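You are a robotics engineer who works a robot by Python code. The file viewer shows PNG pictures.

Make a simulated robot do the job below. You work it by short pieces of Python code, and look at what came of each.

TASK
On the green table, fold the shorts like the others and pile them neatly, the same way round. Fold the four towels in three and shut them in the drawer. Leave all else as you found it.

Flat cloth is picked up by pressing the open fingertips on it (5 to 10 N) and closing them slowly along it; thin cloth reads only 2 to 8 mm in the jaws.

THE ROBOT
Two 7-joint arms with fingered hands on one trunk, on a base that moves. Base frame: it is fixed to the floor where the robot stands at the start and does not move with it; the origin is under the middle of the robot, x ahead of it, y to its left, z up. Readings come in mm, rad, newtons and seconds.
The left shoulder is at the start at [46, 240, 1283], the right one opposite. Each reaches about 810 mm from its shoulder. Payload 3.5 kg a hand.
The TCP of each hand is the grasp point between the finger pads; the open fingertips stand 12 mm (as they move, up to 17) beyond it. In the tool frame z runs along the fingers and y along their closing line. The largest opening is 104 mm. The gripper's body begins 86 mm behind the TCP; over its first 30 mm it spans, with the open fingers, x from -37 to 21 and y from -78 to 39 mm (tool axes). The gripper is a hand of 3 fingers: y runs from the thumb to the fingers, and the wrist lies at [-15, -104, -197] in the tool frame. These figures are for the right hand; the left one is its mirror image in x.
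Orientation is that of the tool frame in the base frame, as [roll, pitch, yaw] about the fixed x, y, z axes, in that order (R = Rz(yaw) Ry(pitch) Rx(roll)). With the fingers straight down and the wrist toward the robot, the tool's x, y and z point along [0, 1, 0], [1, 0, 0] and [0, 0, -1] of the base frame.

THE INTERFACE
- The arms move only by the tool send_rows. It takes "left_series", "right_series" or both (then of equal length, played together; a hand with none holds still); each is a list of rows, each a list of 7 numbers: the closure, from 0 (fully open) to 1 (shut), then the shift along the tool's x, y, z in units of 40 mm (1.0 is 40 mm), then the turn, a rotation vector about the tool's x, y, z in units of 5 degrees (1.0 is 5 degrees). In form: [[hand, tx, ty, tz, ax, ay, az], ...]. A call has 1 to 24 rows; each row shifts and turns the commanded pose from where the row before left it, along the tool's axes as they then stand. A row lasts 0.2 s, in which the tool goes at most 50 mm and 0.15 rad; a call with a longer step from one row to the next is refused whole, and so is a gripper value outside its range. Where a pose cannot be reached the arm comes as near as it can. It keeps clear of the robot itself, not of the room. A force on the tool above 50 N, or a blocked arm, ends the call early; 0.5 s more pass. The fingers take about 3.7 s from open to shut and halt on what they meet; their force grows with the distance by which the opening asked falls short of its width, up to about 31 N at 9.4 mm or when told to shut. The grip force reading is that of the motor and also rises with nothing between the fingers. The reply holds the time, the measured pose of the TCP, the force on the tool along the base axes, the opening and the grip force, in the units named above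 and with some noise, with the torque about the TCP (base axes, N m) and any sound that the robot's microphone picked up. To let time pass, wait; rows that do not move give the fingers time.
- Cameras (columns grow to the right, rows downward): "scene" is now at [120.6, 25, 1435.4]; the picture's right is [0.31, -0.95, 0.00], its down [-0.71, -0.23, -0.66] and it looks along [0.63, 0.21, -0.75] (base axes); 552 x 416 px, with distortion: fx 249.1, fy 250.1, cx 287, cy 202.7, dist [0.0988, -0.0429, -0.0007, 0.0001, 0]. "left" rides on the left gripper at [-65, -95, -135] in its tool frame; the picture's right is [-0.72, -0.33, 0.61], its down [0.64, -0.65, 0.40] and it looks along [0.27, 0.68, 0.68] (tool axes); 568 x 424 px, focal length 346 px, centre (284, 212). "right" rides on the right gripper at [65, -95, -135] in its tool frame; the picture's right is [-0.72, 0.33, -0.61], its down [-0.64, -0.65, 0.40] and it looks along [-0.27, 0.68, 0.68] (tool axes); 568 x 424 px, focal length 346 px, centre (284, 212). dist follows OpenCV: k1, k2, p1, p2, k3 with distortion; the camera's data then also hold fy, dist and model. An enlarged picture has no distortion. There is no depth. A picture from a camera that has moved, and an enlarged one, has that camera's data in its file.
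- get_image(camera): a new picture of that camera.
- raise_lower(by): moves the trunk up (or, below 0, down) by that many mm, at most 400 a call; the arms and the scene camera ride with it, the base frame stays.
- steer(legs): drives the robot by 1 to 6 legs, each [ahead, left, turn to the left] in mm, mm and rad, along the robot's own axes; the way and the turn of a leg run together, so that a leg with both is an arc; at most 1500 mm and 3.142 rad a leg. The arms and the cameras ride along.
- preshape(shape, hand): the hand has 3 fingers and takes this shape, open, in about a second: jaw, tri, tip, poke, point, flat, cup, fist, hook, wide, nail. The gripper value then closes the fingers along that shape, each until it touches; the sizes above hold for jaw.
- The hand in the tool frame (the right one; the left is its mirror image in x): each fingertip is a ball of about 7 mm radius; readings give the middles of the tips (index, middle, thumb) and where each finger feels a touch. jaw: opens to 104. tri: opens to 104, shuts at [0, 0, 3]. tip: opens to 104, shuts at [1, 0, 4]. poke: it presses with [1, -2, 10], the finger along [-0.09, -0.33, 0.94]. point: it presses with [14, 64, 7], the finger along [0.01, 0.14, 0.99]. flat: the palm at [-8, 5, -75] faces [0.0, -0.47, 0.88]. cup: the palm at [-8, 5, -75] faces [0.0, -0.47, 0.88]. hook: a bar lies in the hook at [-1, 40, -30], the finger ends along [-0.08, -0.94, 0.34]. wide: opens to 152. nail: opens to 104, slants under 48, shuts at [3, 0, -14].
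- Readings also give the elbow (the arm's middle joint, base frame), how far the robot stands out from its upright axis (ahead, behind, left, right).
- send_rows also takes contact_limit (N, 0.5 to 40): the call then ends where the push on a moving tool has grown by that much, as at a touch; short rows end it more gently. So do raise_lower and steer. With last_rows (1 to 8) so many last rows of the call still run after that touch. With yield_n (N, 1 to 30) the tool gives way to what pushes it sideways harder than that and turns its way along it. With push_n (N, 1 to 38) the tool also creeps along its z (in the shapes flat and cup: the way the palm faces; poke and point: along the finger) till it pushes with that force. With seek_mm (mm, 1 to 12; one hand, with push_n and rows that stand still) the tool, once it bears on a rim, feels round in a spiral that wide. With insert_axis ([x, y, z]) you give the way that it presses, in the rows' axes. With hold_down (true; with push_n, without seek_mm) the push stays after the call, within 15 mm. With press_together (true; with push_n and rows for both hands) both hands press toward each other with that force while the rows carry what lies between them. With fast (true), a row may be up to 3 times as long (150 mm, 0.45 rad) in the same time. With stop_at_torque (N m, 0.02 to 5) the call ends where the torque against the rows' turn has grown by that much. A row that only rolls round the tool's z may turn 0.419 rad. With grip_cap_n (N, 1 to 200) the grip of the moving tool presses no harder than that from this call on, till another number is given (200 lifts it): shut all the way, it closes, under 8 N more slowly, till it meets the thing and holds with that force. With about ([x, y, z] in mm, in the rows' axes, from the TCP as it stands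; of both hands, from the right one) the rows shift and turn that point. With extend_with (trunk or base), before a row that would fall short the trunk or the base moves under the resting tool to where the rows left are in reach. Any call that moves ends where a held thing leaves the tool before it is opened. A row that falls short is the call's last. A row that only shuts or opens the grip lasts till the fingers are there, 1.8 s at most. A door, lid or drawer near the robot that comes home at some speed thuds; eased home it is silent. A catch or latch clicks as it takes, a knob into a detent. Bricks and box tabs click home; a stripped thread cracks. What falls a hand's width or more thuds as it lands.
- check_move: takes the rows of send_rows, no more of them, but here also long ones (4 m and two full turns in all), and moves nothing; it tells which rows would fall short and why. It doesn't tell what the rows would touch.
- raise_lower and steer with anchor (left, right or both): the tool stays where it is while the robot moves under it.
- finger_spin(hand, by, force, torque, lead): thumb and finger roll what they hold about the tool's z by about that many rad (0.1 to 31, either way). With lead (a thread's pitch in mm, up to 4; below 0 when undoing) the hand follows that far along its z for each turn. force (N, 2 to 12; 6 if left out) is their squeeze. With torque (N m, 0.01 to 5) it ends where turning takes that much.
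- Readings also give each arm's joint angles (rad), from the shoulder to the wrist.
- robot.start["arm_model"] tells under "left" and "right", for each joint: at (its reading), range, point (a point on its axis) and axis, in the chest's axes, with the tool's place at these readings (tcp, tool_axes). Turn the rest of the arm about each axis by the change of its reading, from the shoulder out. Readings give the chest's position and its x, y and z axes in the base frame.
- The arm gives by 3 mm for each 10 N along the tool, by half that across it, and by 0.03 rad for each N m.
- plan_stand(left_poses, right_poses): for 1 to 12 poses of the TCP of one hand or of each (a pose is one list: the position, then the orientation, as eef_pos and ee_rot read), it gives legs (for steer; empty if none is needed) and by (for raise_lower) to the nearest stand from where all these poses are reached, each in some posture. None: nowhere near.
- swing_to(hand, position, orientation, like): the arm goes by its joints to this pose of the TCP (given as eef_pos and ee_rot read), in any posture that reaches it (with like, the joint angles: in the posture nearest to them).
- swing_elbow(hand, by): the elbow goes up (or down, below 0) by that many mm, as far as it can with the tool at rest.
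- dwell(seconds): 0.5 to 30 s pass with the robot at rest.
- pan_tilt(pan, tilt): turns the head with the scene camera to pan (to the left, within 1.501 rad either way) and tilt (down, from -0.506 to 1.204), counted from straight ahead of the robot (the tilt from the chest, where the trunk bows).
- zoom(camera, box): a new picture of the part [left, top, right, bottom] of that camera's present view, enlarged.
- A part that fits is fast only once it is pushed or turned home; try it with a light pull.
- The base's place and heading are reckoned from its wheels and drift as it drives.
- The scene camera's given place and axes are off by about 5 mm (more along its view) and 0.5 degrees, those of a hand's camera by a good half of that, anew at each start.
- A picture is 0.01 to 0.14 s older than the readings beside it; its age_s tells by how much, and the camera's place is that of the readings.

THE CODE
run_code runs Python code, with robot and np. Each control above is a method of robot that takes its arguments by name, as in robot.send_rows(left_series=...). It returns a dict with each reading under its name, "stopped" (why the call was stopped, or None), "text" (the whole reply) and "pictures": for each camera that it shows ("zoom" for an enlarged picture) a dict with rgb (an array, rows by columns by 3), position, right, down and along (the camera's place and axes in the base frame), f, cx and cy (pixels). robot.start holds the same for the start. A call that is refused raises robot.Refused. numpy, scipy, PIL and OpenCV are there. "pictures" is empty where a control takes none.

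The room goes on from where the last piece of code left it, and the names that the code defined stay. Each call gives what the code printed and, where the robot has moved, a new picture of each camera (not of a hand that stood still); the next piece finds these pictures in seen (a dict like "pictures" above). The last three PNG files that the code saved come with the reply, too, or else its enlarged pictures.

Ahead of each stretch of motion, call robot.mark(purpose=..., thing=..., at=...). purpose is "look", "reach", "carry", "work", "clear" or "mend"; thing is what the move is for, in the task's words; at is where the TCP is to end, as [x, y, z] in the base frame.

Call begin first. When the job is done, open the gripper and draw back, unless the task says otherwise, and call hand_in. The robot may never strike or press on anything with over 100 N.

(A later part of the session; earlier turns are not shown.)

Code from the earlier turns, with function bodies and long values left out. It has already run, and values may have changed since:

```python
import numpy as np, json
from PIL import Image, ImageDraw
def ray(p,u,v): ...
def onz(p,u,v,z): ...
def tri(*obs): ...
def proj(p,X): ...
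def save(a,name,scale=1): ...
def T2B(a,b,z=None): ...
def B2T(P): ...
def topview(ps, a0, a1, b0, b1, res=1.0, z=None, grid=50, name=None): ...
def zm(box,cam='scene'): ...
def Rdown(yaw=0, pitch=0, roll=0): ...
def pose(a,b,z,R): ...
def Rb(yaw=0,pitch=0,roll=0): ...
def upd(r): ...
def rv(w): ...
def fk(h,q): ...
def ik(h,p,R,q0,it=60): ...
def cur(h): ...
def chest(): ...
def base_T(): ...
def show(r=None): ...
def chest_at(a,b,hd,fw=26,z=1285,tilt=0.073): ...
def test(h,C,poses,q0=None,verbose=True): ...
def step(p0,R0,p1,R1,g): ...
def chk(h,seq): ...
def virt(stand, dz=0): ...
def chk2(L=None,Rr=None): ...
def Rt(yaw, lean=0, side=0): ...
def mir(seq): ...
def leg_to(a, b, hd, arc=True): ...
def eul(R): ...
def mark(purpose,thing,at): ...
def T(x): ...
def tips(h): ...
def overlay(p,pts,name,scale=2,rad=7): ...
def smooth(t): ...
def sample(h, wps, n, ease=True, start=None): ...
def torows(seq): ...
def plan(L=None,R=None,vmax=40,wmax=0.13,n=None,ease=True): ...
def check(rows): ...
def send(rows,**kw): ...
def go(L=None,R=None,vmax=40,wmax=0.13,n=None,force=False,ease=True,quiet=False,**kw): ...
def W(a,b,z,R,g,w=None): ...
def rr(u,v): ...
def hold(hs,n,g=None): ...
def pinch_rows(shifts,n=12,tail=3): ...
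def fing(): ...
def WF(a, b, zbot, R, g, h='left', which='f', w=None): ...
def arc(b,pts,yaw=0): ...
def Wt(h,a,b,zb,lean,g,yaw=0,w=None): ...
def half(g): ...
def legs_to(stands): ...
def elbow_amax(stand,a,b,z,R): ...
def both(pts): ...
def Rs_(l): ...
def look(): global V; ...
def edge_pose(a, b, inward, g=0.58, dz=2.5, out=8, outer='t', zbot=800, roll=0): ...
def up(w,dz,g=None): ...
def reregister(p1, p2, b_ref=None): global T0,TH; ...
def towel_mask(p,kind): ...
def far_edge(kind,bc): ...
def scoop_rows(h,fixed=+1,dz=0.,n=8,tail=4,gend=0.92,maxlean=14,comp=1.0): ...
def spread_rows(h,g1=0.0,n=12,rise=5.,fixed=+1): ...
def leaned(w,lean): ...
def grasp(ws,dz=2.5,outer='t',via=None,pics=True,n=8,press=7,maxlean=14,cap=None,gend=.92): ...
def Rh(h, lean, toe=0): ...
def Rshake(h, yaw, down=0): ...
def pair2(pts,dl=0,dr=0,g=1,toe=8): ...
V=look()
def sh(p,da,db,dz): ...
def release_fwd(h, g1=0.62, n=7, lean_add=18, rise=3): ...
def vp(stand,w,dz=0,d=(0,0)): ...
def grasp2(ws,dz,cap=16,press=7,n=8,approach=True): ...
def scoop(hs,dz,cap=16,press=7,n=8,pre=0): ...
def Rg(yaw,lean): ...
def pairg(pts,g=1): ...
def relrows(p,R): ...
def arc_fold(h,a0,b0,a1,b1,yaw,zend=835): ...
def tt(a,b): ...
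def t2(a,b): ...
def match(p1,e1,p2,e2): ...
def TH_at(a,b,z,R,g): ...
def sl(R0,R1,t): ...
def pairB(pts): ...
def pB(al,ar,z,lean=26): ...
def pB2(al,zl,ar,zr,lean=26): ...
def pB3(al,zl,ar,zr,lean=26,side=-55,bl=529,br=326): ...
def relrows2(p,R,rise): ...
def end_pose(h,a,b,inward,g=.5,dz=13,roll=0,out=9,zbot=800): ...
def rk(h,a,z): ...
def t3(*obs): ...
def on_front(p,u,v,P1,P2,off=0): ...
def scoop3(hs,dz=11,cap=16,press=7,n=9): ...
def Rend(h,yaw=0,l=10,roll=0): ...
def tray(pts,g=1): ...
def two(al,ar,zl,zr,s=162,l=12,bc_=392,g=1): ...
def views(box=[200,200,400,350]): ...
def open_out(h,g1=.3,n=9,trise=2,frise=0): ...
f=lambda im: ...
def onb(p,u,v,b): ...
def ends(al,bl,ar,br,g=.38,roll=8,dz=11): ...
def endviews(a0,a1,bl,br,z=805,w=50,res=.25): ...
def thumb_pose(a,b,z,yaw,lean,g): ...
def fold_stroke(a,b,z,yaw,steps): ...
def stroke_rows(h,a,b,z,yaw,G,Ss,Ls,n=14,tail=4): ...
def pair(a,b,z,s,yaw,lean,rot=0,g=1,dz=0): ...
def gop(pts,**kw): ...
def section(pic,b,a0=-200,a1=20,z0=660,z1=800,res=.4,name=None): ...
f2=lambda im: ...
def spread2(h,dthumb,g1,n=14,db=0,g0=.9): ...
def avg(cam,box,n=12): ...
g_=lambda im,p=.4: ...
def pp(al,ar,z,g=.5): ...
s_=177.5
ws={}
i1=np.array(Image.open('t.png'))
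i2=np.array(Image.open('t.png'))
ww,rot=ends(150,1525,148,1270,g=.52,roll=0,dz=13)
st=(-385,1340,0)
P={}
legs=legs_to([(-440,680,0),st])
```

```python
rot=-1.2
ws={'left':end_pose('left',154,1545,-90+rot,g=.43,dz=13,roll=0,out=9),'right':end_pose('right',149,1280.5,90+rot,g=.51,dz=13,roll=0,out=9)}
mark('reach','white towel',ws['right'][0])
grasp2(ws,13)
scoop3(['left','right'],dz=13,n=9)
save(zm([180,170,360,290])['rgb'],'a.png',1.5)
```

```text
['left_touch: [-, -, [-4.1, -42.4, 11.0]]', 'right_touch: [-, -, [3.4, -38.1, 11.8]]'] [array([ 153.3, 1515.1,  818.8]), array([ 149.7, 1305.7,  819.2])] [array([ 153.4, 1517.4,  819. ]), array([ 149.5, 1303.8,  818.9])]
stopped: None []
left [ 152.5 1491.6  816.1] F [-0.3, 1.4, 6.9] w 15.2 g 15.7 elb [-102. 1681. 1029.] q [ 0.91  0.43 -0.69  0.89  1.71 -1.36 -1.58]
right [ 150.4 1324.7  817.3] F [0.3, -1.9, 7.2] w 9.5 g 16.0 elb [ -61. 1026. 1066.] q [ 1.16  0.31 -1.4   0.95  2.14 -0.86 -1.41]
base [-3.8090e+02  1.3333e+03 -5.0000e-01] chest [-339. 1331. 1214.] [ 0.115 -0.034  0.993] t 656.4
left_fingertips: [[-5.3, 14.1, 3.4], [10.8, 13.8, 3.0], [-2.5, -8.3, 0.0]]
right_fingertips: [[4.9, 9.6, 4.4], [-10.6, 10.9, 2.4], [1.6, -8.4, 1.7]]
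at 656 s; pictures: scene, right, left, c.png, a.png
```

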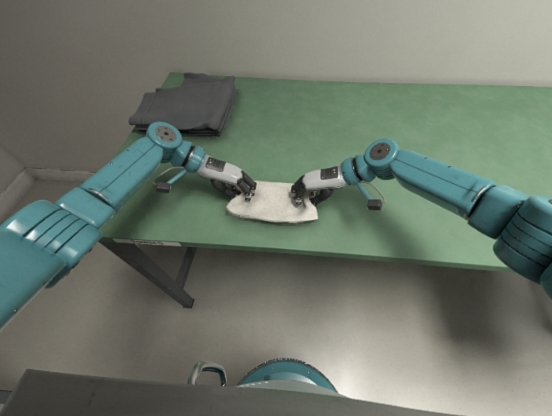

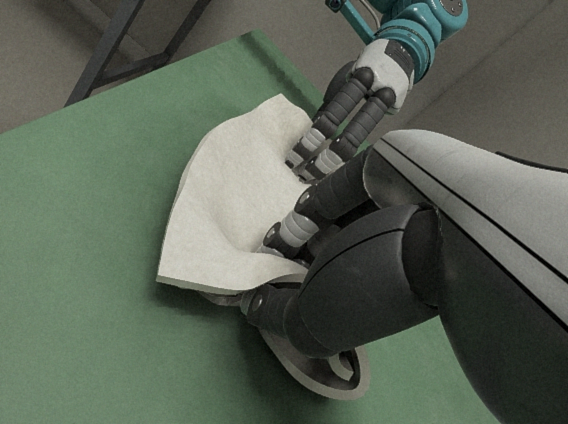

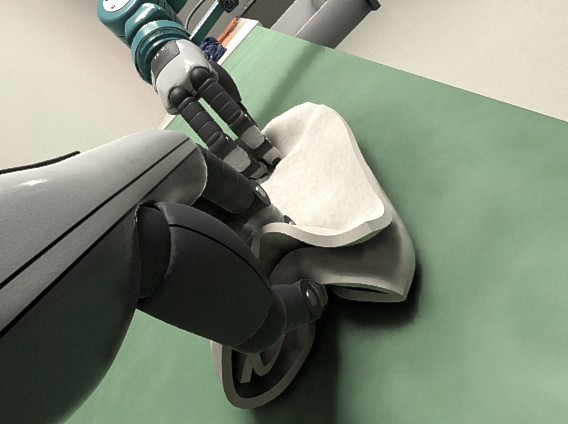

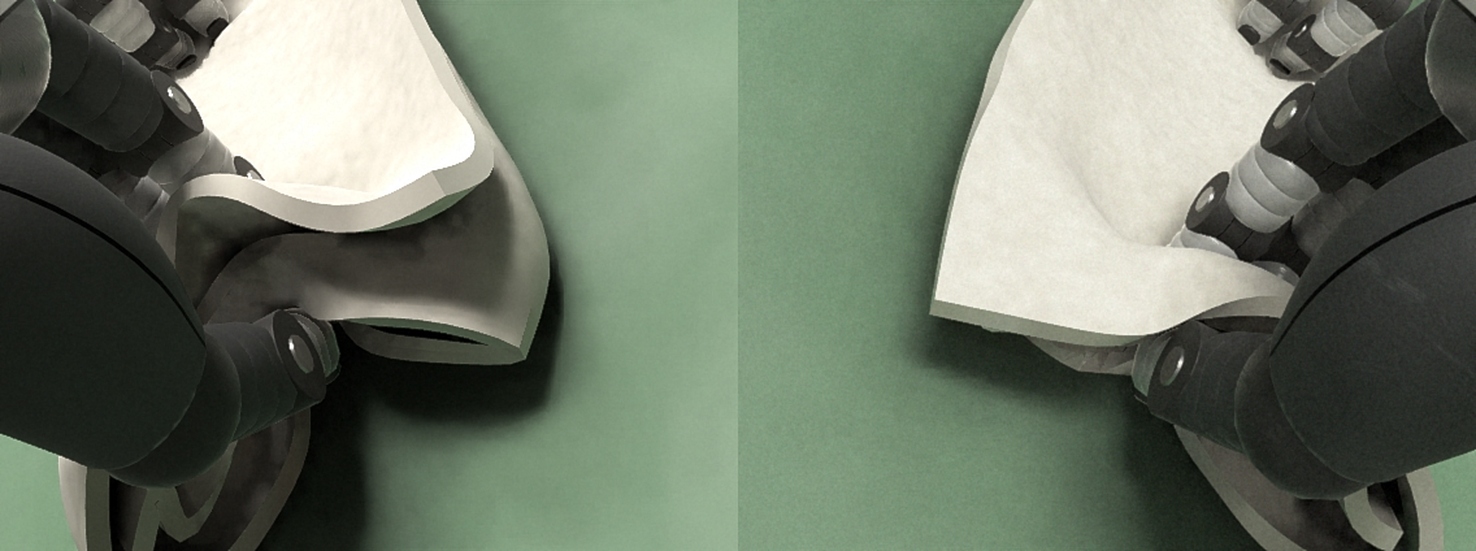

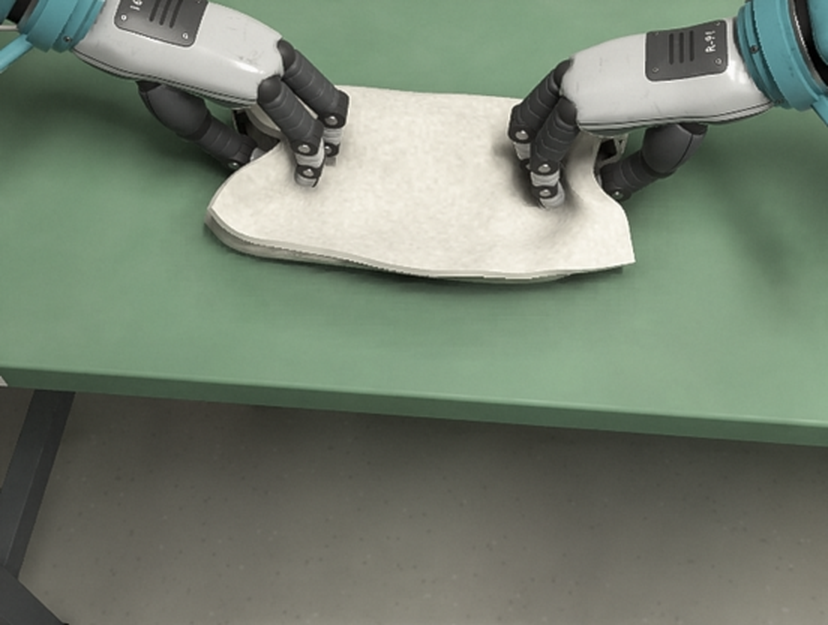

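```python
A=B2T(cur('left')[0]);B=B2T(cur('right')[0]);c=(A+B)/2;s0=np.linalg.norm((A-B)[:2]);print(c,s0)
L,R=tray([(c[0],c[1],845,s0,-1,16,0),(c[0]-15,c[1]-8,885,s0,-1,15,0),(90,1375,905,s0,-.5,14,0)])
mark('carry','white towel',T2B(-96,312,720))
go(L,R,vmax=20);fing()
views([180,170,380,320])
```

```text
[ 151.43466101 1408.1630877   816.7       ] 166.87315542051735
stopped: None []
left [  90.3 1458.8  902.1] F [0.2, -0.4, 0.0] w 14.1 g 15.8 elb [-140. 1733. 1027.] q [ 0.8   0.63 -0.67  1.57  1.64 -1.31 -1.06]
right [  88.6 1292.7  901.3] F [0.6, 0.0, 0.3] w 9.5 g 16.0 elb [ -75.  934. 1122.] q [ 1.34  0.64 -1.53  1.59  1.97 -0.74 -0.95]
base [-3.8090e+02  1.3333e+03 -5.0000e-01] chest [-338. 1331. 1214.] [ 0.116 -0.034  0.993] t 658.9
left_fingertips: [[-5.3, 14.1, 3.4], [10.7, 12.3, 2.9], [-2.5, -8.3, 0.0]]
right_fingertips: [[6.0, 10.0, 2.8], [-10.6, 10.9, 2.4], [1.6, -8.4, 1.7]]
at 659 s; pictures: scene, right, left, a.png, c.png
```

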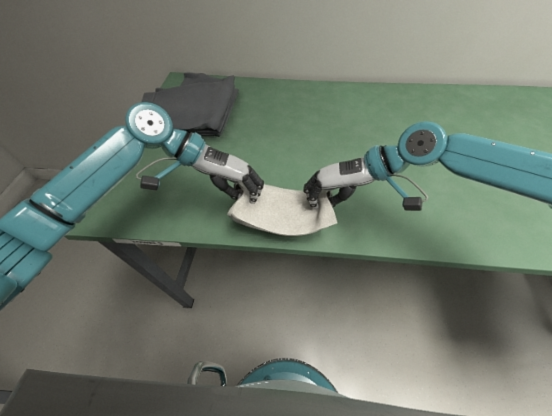

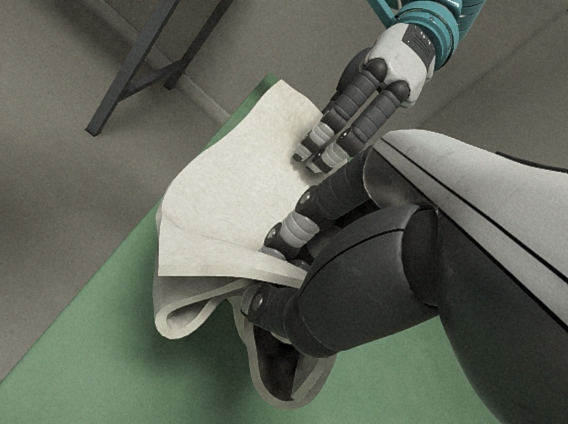

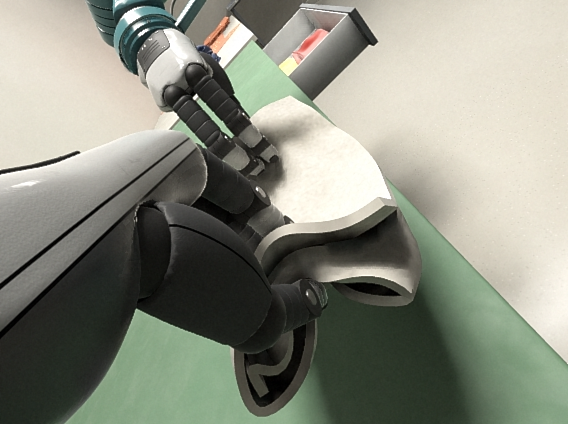

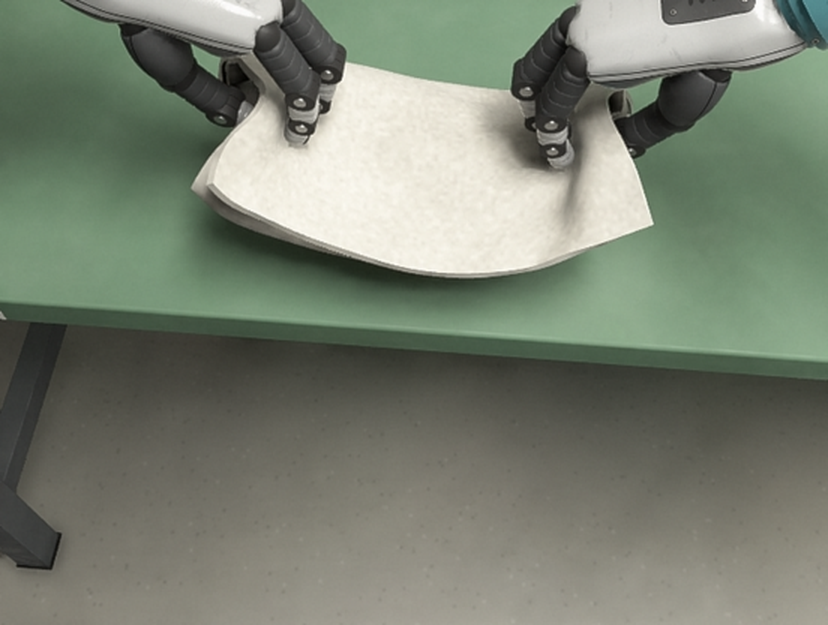

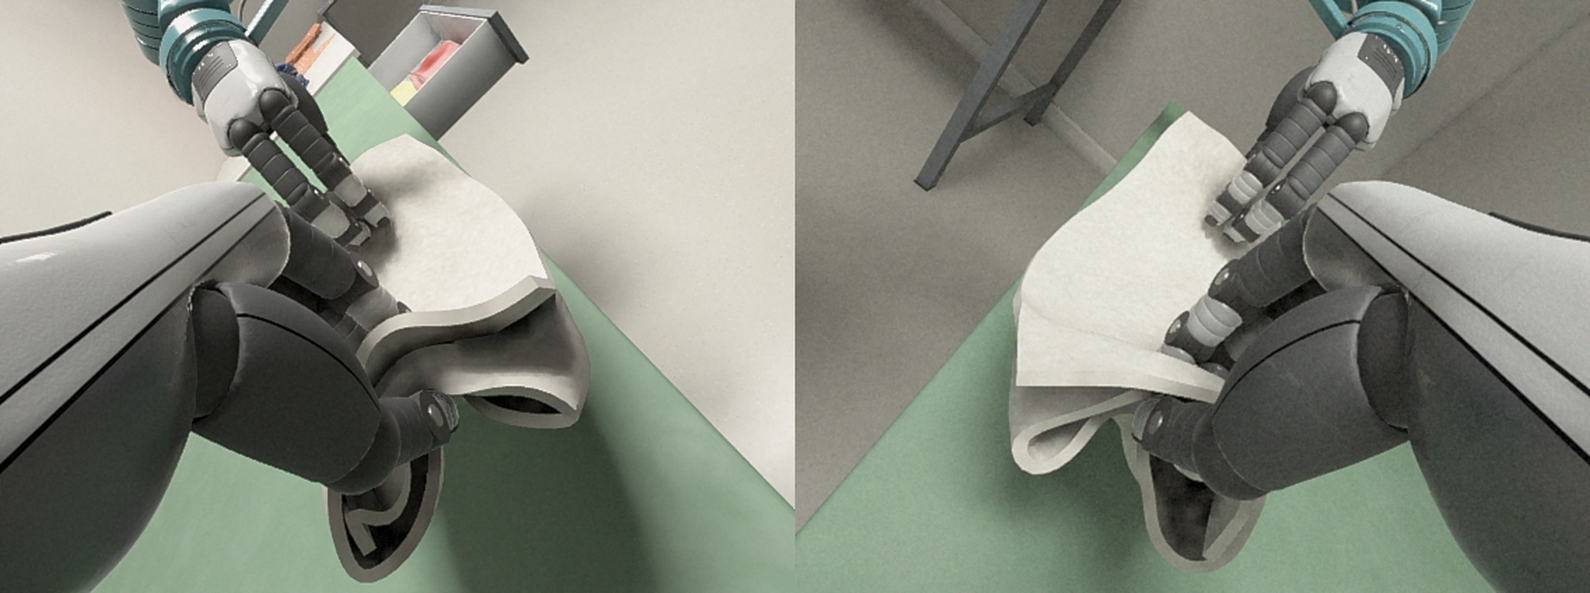

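```python
st=(-562,355,0);s_=167
p=[two(-85,-85,z,z,s=s_,l=14,bc_=397) for z in(850,750,712)]
po=two(-85,-85,715,715,s=230,l=3,bc_=397)
print(chk2([vp(st,q[0]) for q in p+[po]],[vp(st,q[1]) for q in p+[po]]))
```

```text
every row is in reach
at 659 s; pictures: scene
```

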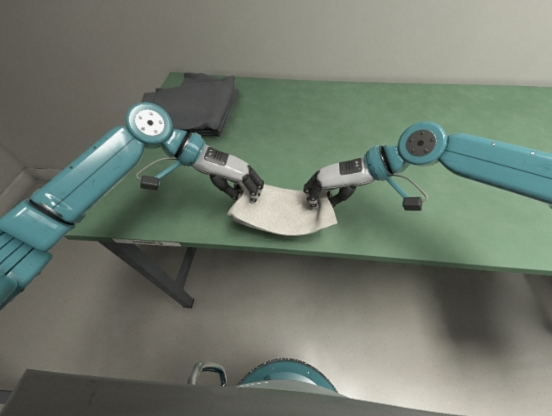

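```python
for st in[(-595,320,0),(-590,300,0),(-600,340,0)]:
    print(st,chk2([vp(st,q[0]) for q in p+[po]],[vp(st,q[1]) for q in p+[po]]))
    cl=[two(-85,-85,800,800,s=230,l=3,bc_=397)[0],W(-200,430,830,Rg(-30,25),.6),W(-235,410,760,Rg(0,35),.6),W(-222,410,708,Rg(0,38),.7),W(-120,410,708,Rg(0,45),1),W(-8,410,708,Rg(0,45),1)]
    print('   close',chk2([vp(st,q) for q in cl],None))
```

```text
(-595, 320, 0) every row is in reach
   close every row is in reach
(-590, 300, 0) every row is in reach
   close every row is in reach
(-600, 340, 0) every row is in reach
   close every row is in reach
at 659 s; pictures: scene
```

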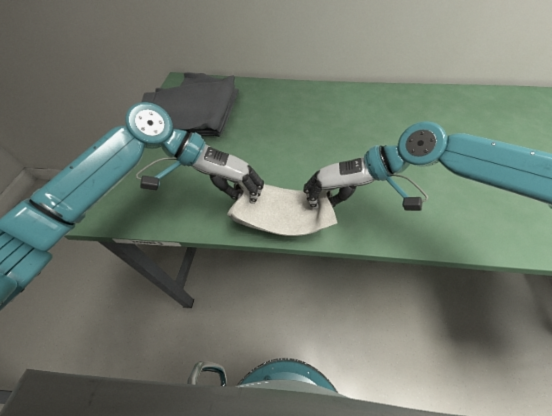

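```python
legs=legs_to([(-592,335,0)]);print(np.round(legs,2).tolist())
show(robot.steer(legs=legs));fing()
views([200,160,380,300])
topview([V['left'],V['right']],-250,40,100,700,res=.6,z=763,grid=20,name='b.png')
```

```text
[[-206.3, -999.32, 0.01]]
stopped: None []
left [-104.4  468.5  901.6] F [0.4, -0.3, 0.1] w 14.1 g 16.0 elb [-339.  738. 1028.] q [ 0.8   0.62 -0.68  1.57  1.64 -1.31 -1.05]
right [-102.8  302.5  901.3] F [-0.1, -0.1, -0.1] w 9.1 g 16.0 elb [-259.  -60. 1122.] q [ 1.34  0.64 -1.53  1.59  1.97 -0.74 -0.95]
base [-574.7  329.8    0.9] chest [-530.  333. 1214.] [ 0.117 -0.031  0.993] t 664.2
left_fingertips: [[-5.3, 14.1, 3.4], [10.7, 12.3, 2.9], [-0.7, -8.1, 1.2]]
right_fingertips: [[6.0, 10.0, 2.8], [-10.6, 10.9, 2.4], [1.6, -8.4, 1.7]]
at 664 s; pictures: scene, right, left, a.png, c.png, b.png
```

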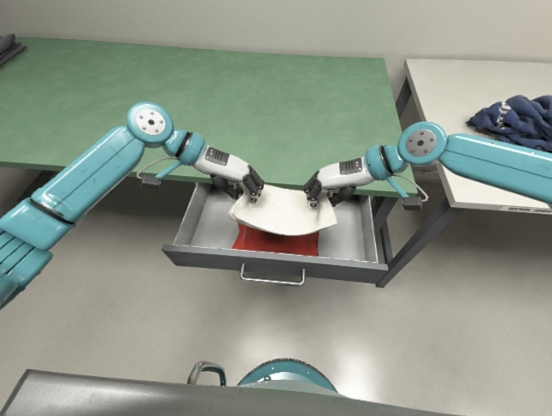

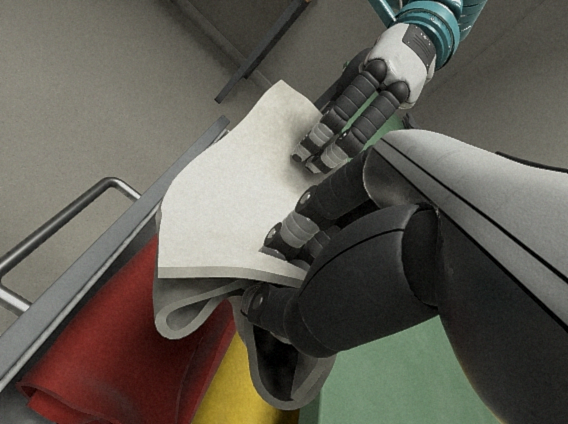

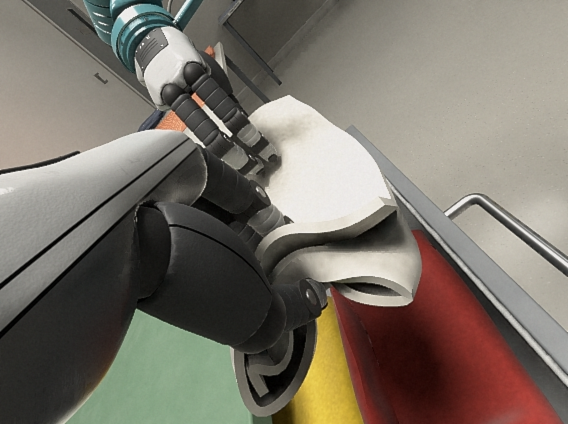

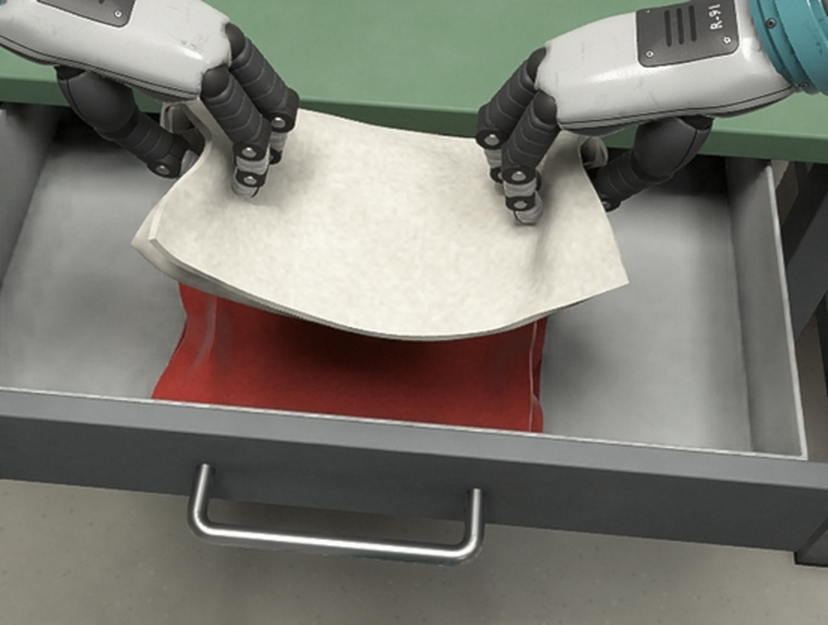

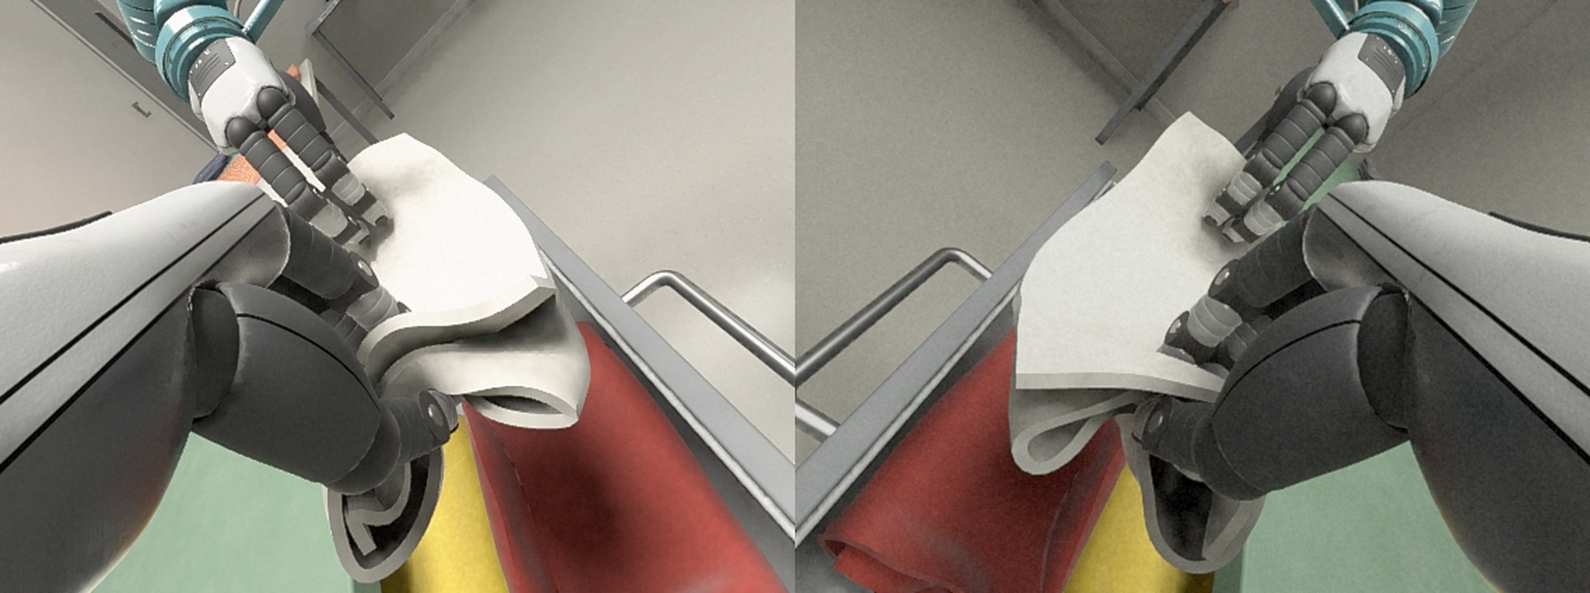

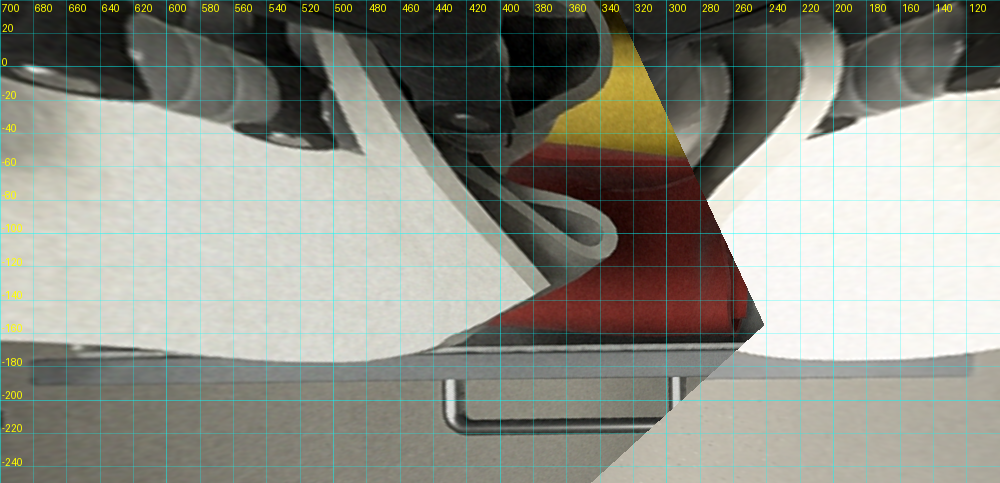

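```python
def two2(a,z,roll,s=167,l=14,bc=401,yaw=.6):
    L,R=tray([(a,bc,z,s,yaw,l,roll)]);return L[0],R[0]
pts=[two2(-84,860,-5,bc=396),two2(-62,805,-13),two2(-54,776,-16),two2(-68,757,-16),two2(-84,742,-14)]
print(check(plan([p[0] for p in pts],[p[1] for p in pts],vmax=17)))
gop(pts,vmax=17)
views([215,170,365,285])
```

```text
left hand would fall short: row 10 (row 10: the arm is stretched; short by 10.0 mm and 0.017 rad; another posture of the arm reaches the last pose; with extend_with the robot looks for a place from which the rows are in reach) | right hand would fall short: row 10 (row 10: the arm is stretched; short by 9.0 mm and 0.017 rad; another posture of the arm reaches the last pose; with extend_with the robot looks for a place from which the rows are in reach)
Traceback (most recent call last):
  File "code246", line 5, in <module>
    gop(pts,vmax=17)
    ~~~^^^^^^^^^^^^^
  File "code217", line 4, in gop
    def gop(pts,**kw): return go([p[0] for p in pts],[p[1] for p in pts],**kw)
                              ~~^^^^^^^^^^^^^^^^^^^^^^^^^^^^^^^^^^^^^^^^^^^^^^
  File "code18", line 43, in go
    if 'every row is in reach' not in t and not force: raise RuntimeError(t)
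                                                       ^^^^^^^^^^^^^^^^^^^^^
RuntimeError: left hand would fall short: row 10 (row 10: the arm is stretched; short by 10.0 mm and 0.017 rad; another posture of the arm reaches the last pose; with extend_with the robot looks for a place from which the rows are in reach) | right hand would fall short: row 10 (row 10: the arm is stretched; short by 9.0 mm and 0.017 rad; another posture of the arm reaches the last pose; with extend_with the robot looks for a place from which the rows are in reach)
at 664 s; pictures: scene
```

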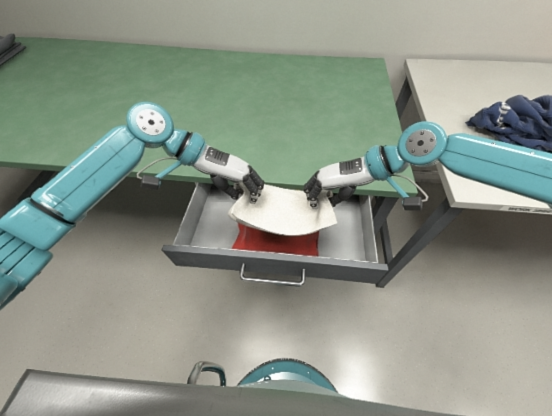

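```python
for r_,a_ in[(-12,-57),(-10,-58),(-8,-60)]:
    pts=[two2(-84,860,r_/3,bc=396),two2(a_-7,805,r_*.85),two2(a_,776,r_),two2(a_-13,757,r_),two2(-86,741,r_)]
    t=check(plan([p[0] for p in pts],[p[1] for p in pts],vmax=17));print(r_,t[:150])
    if 'every row is in reach' in t: break
gop(pts,vmax=17)
views([215,170,365,285])
```

```text
-12 every row is in reach
stopped: None []
left [-87.1 484.6 741.1] F [0.0, -0.7, 0.4] w 14.1 g 16.3 elb [-295.  645. 1016.] q [ 0.89  0.29 -0.72  0.62  1.64 -1.39 -1.6 ]
right [-85.2 318.1 740.2] F [0.0, -0.8, 0.9] w 9.5 g 16.1 elb [-261.   77. 1035.] q [ 1.05  0.15 -1.35  0.59  2.14 -1.06 -1.51]
base [-574.7  329.4    0.9] chest [-530.  332. 1214.] [ 0.117 -0.032  0.993] t 668.6
at 669 s; pictures: scene, right, left, a.png, c.png
```

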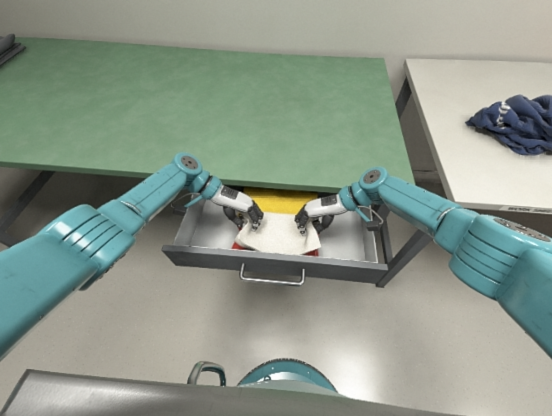

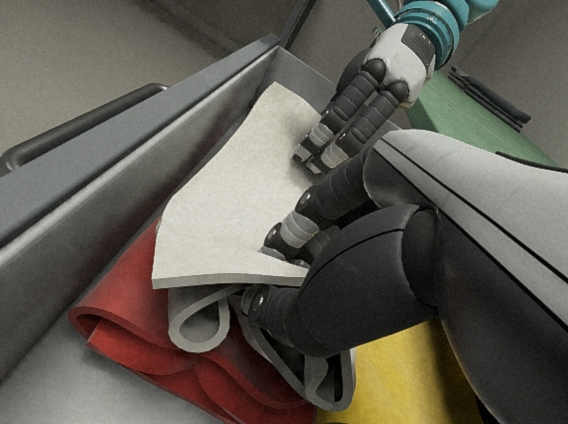

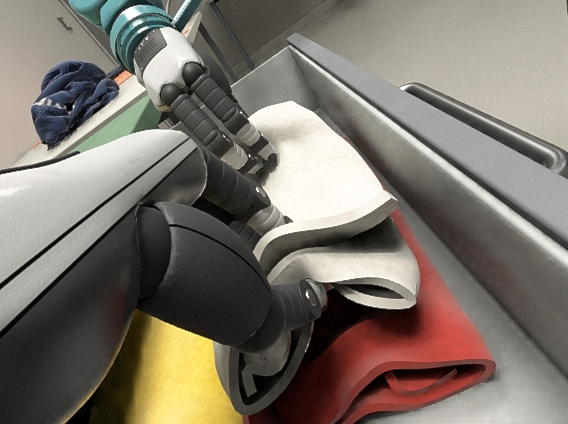

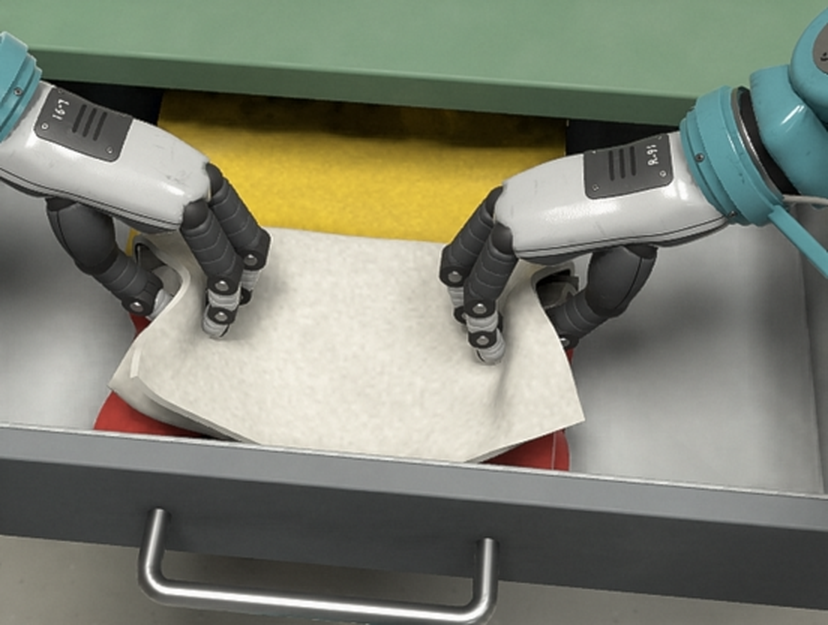

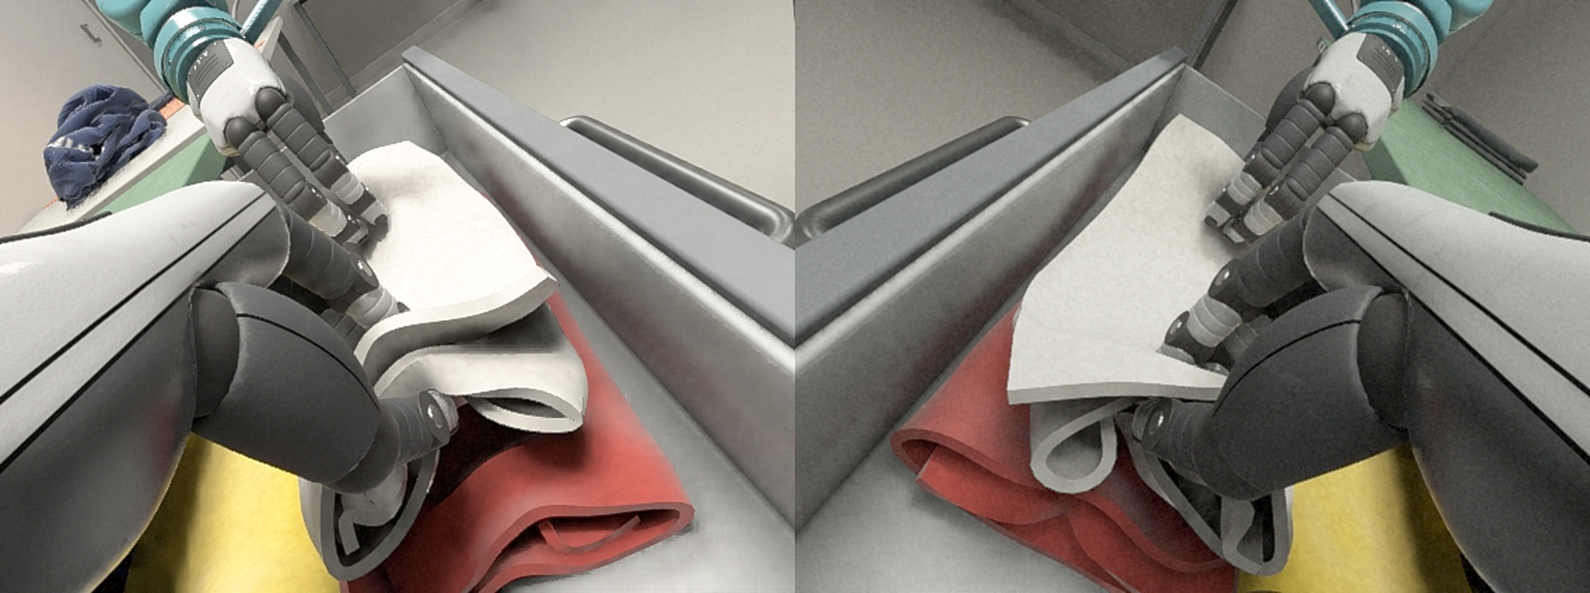

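```python
def two3(al,zl,ar,zr,roll,s=167,l=14,bc=401):
    return W(al,bc+s/2,zl,Rend('left',.6,l,roll),1),W(ar,bc-s/2,zr,Rend('right',.6,l,roll),1)
gop([two3(-89,743,-93,753,-12),two3(-88,739,-91,745,-11),two3(-82,732,-78,734,-7),two3(-79,727,-70,727,-3)],vmax=7)
views([215,170,365,285])
```

```text
stopped: None []
left [-79.2 484.6 726.5] F [0.0, -0.4, 0.3] w 14.1 g 16.0 elb [-314.  657. 1001.] q [ 0.81  0.33 -0.69  0.73  1.63 -1.27 -1.68]
right [-70.3 317.5 727.6] F [-0.4, -0.2, 0.5] w 9.5 g 16.1 elb [-266.   62. 1030.] q [ 1.03  0.2  -1.39  0.69  2.16 -0.9  -1.61]
base [-574.8  329.5    0.9] chest [-530.  332. 1214.] [ 0.117 -0.032  0.993] t 671.2
at 671 s; pictures: scene, right, left, a.png, c.png
```

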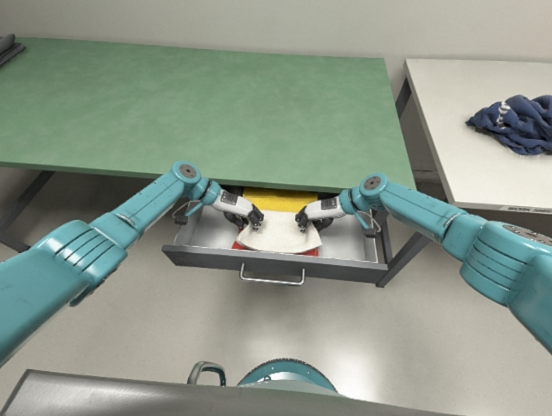

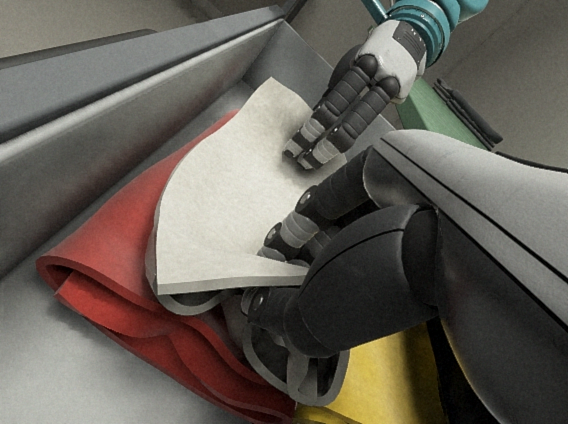

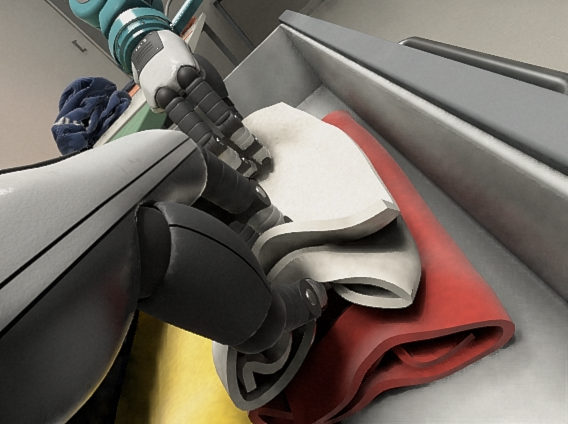

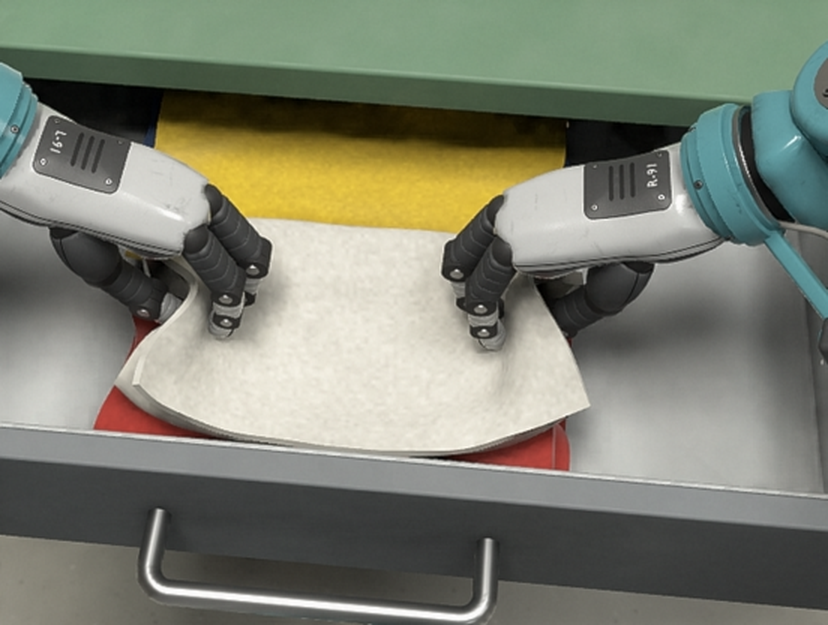

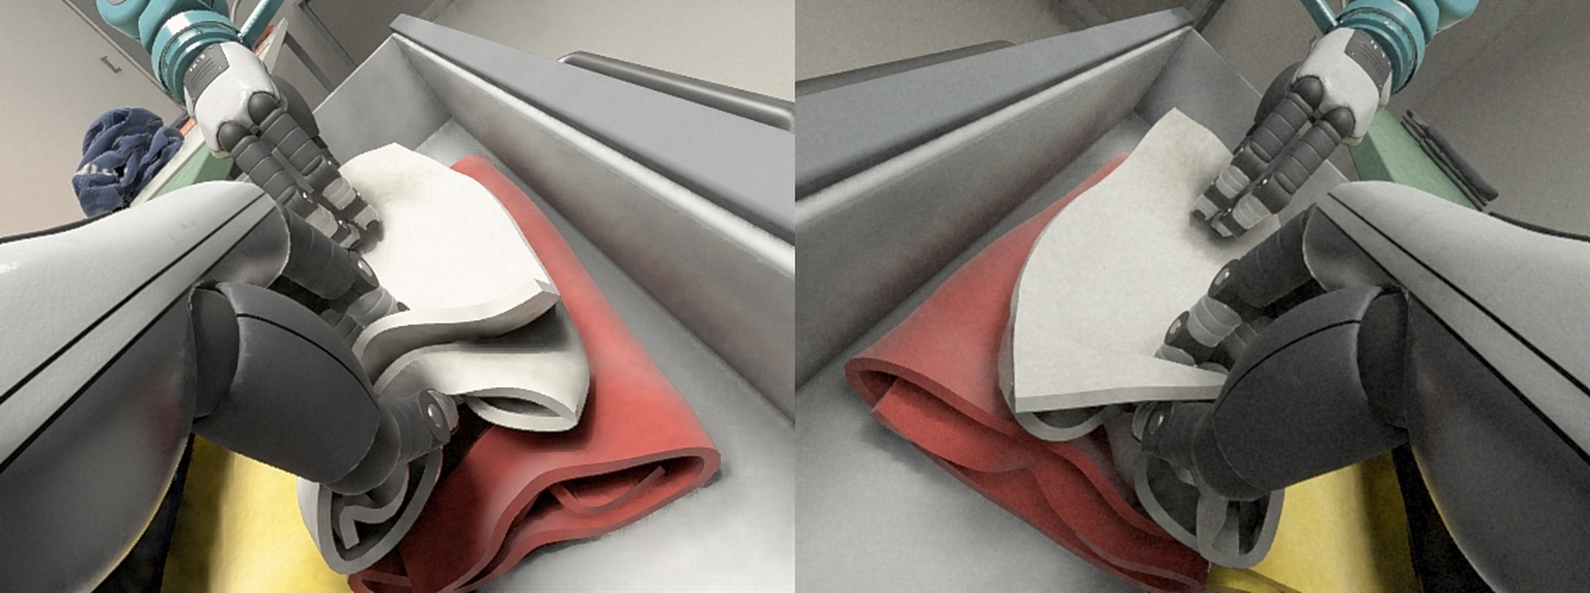

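```python
mark('clear','white towel',T2B(-75,285,800))
show(send({h:open_out(h,g1=.33,n=9,trise=1,frise=4) for h in('left','right')}))
views([215,170,365,285])
```

```text
stopped: None []
left [-79.6 513.8 729.6] F [-0.4, -1.0, 0.1] w 68.8 g 0.0 elb [-318.  676. 1005.] q [ 0.81  0.4  -0.74  0.86  1.54 -1.27 -1.56]
right [-69.8 286.3 730. ] F [-0.2, 0.1, -0.2] w 67.3 g 0.1 elb [-260.   38. 1045.] q [ 1.09  0.29 -1.49  0.84  2.03 -0.86 -1.41]
base [-574.7  329.4    0.9] chest [-530.  332. 1214.] [ 0.117 -0.032  0.993] t 673.5
at 673 s; pictures: scene, right, left, a.png, c.png
```

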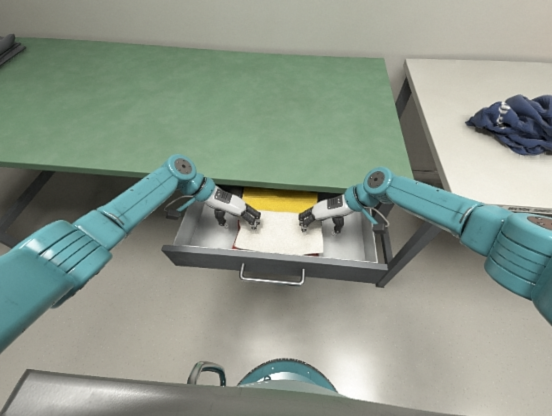

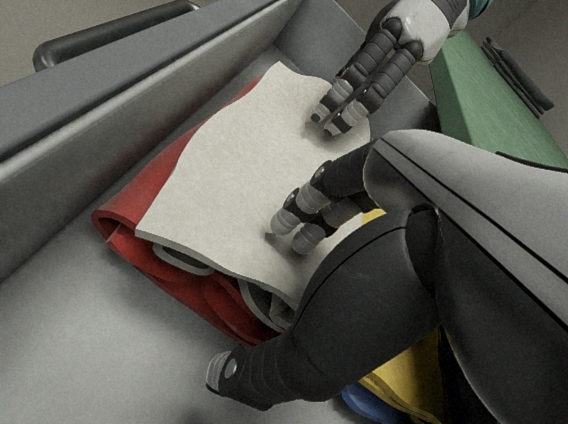

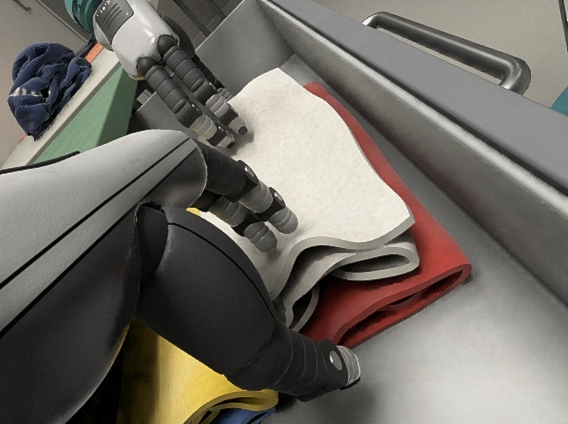

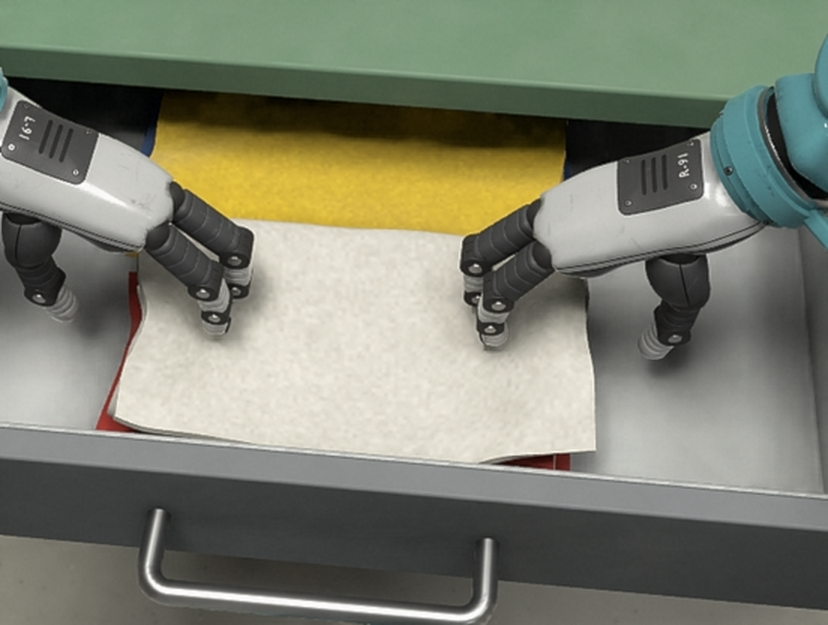

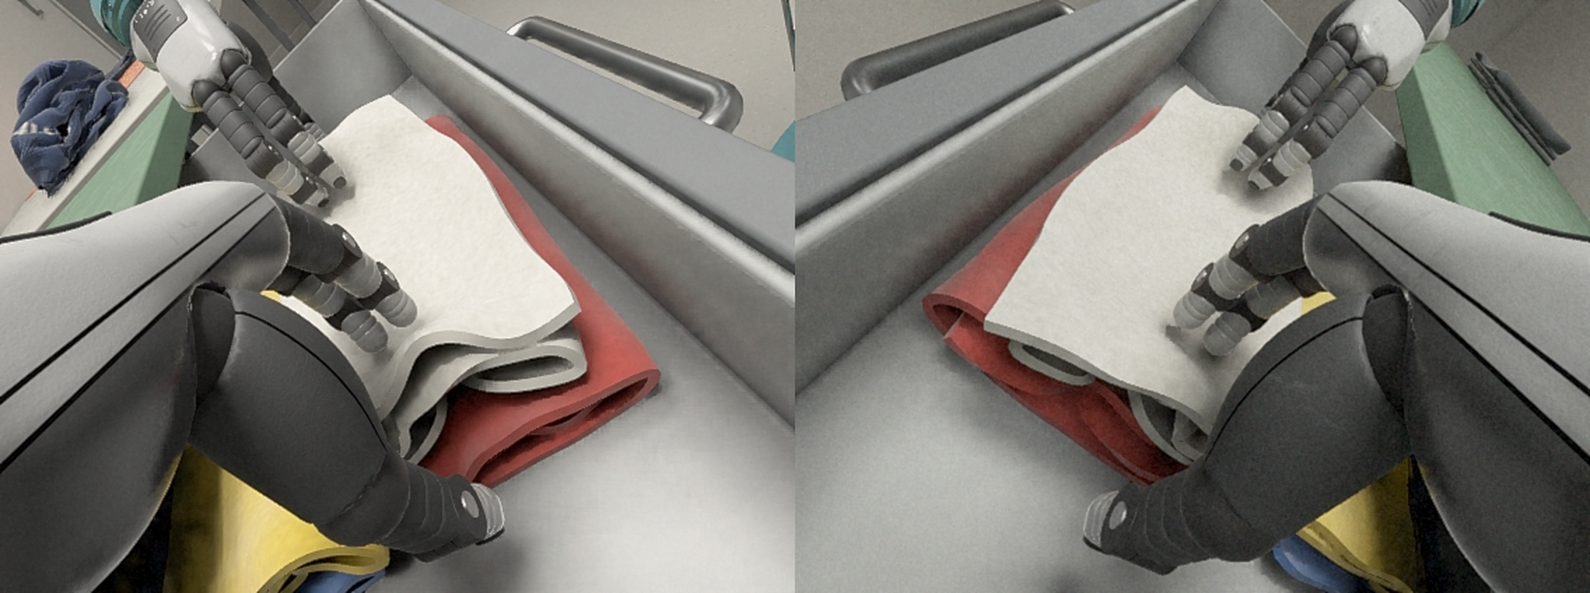

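```python
ws={}
for h in('left','right'):
    p_,R=cur(h);ws[h]=[(p_+[0,0,20],R,.33),(p_+[0,0,85],R,.4)]
go(ws['left'],ws['right'],vmax=28)
views([215,170,365,285])
za=zm([60,200,330,410],'right');zb=zm([240,200,510,410],'left')
save(np.hstack([f(zb['rgb']),f(za['rgb'])]),'c.png',1.4)
save(np.vstack([np.hstack([f(section(V['left'],525,-180,40,660,790,res=.28)),f(section(V['right'],275,-180,40,660,790,res=.28))]),np.hstack([f(section(V['right'],525,-180,40,660,790,res=.28)),f(section(V['left'],275,-180,40,660,790,res=.28))])]),'b.png')
```

```text
stopped: None []
left [-79.7 513.1 814.4] F [-0.1, -0.3, 0.1] w 61.9 g 0.1 elb [-325.  717. 1024.] q [ 0.84  0.55 -0.76  1.21  1.57 -1.34 -1.28]
right [-69.4 286.4 815.3] F [0.2, -0.5, -0.1] w 61.9 g 0.0 elb [-246.   -8. 1092.] q [ 1.26  0.45 -1.56  1.19  1.99 -0.85 -1.13]
base [-574.7  329.4    0.9] chest [-530.  332. 1214.] [ 0.117 -0.032  0.993] t 674.7
at 675 s; pictures: scene, right, left, a.png, c.png, b.png
```

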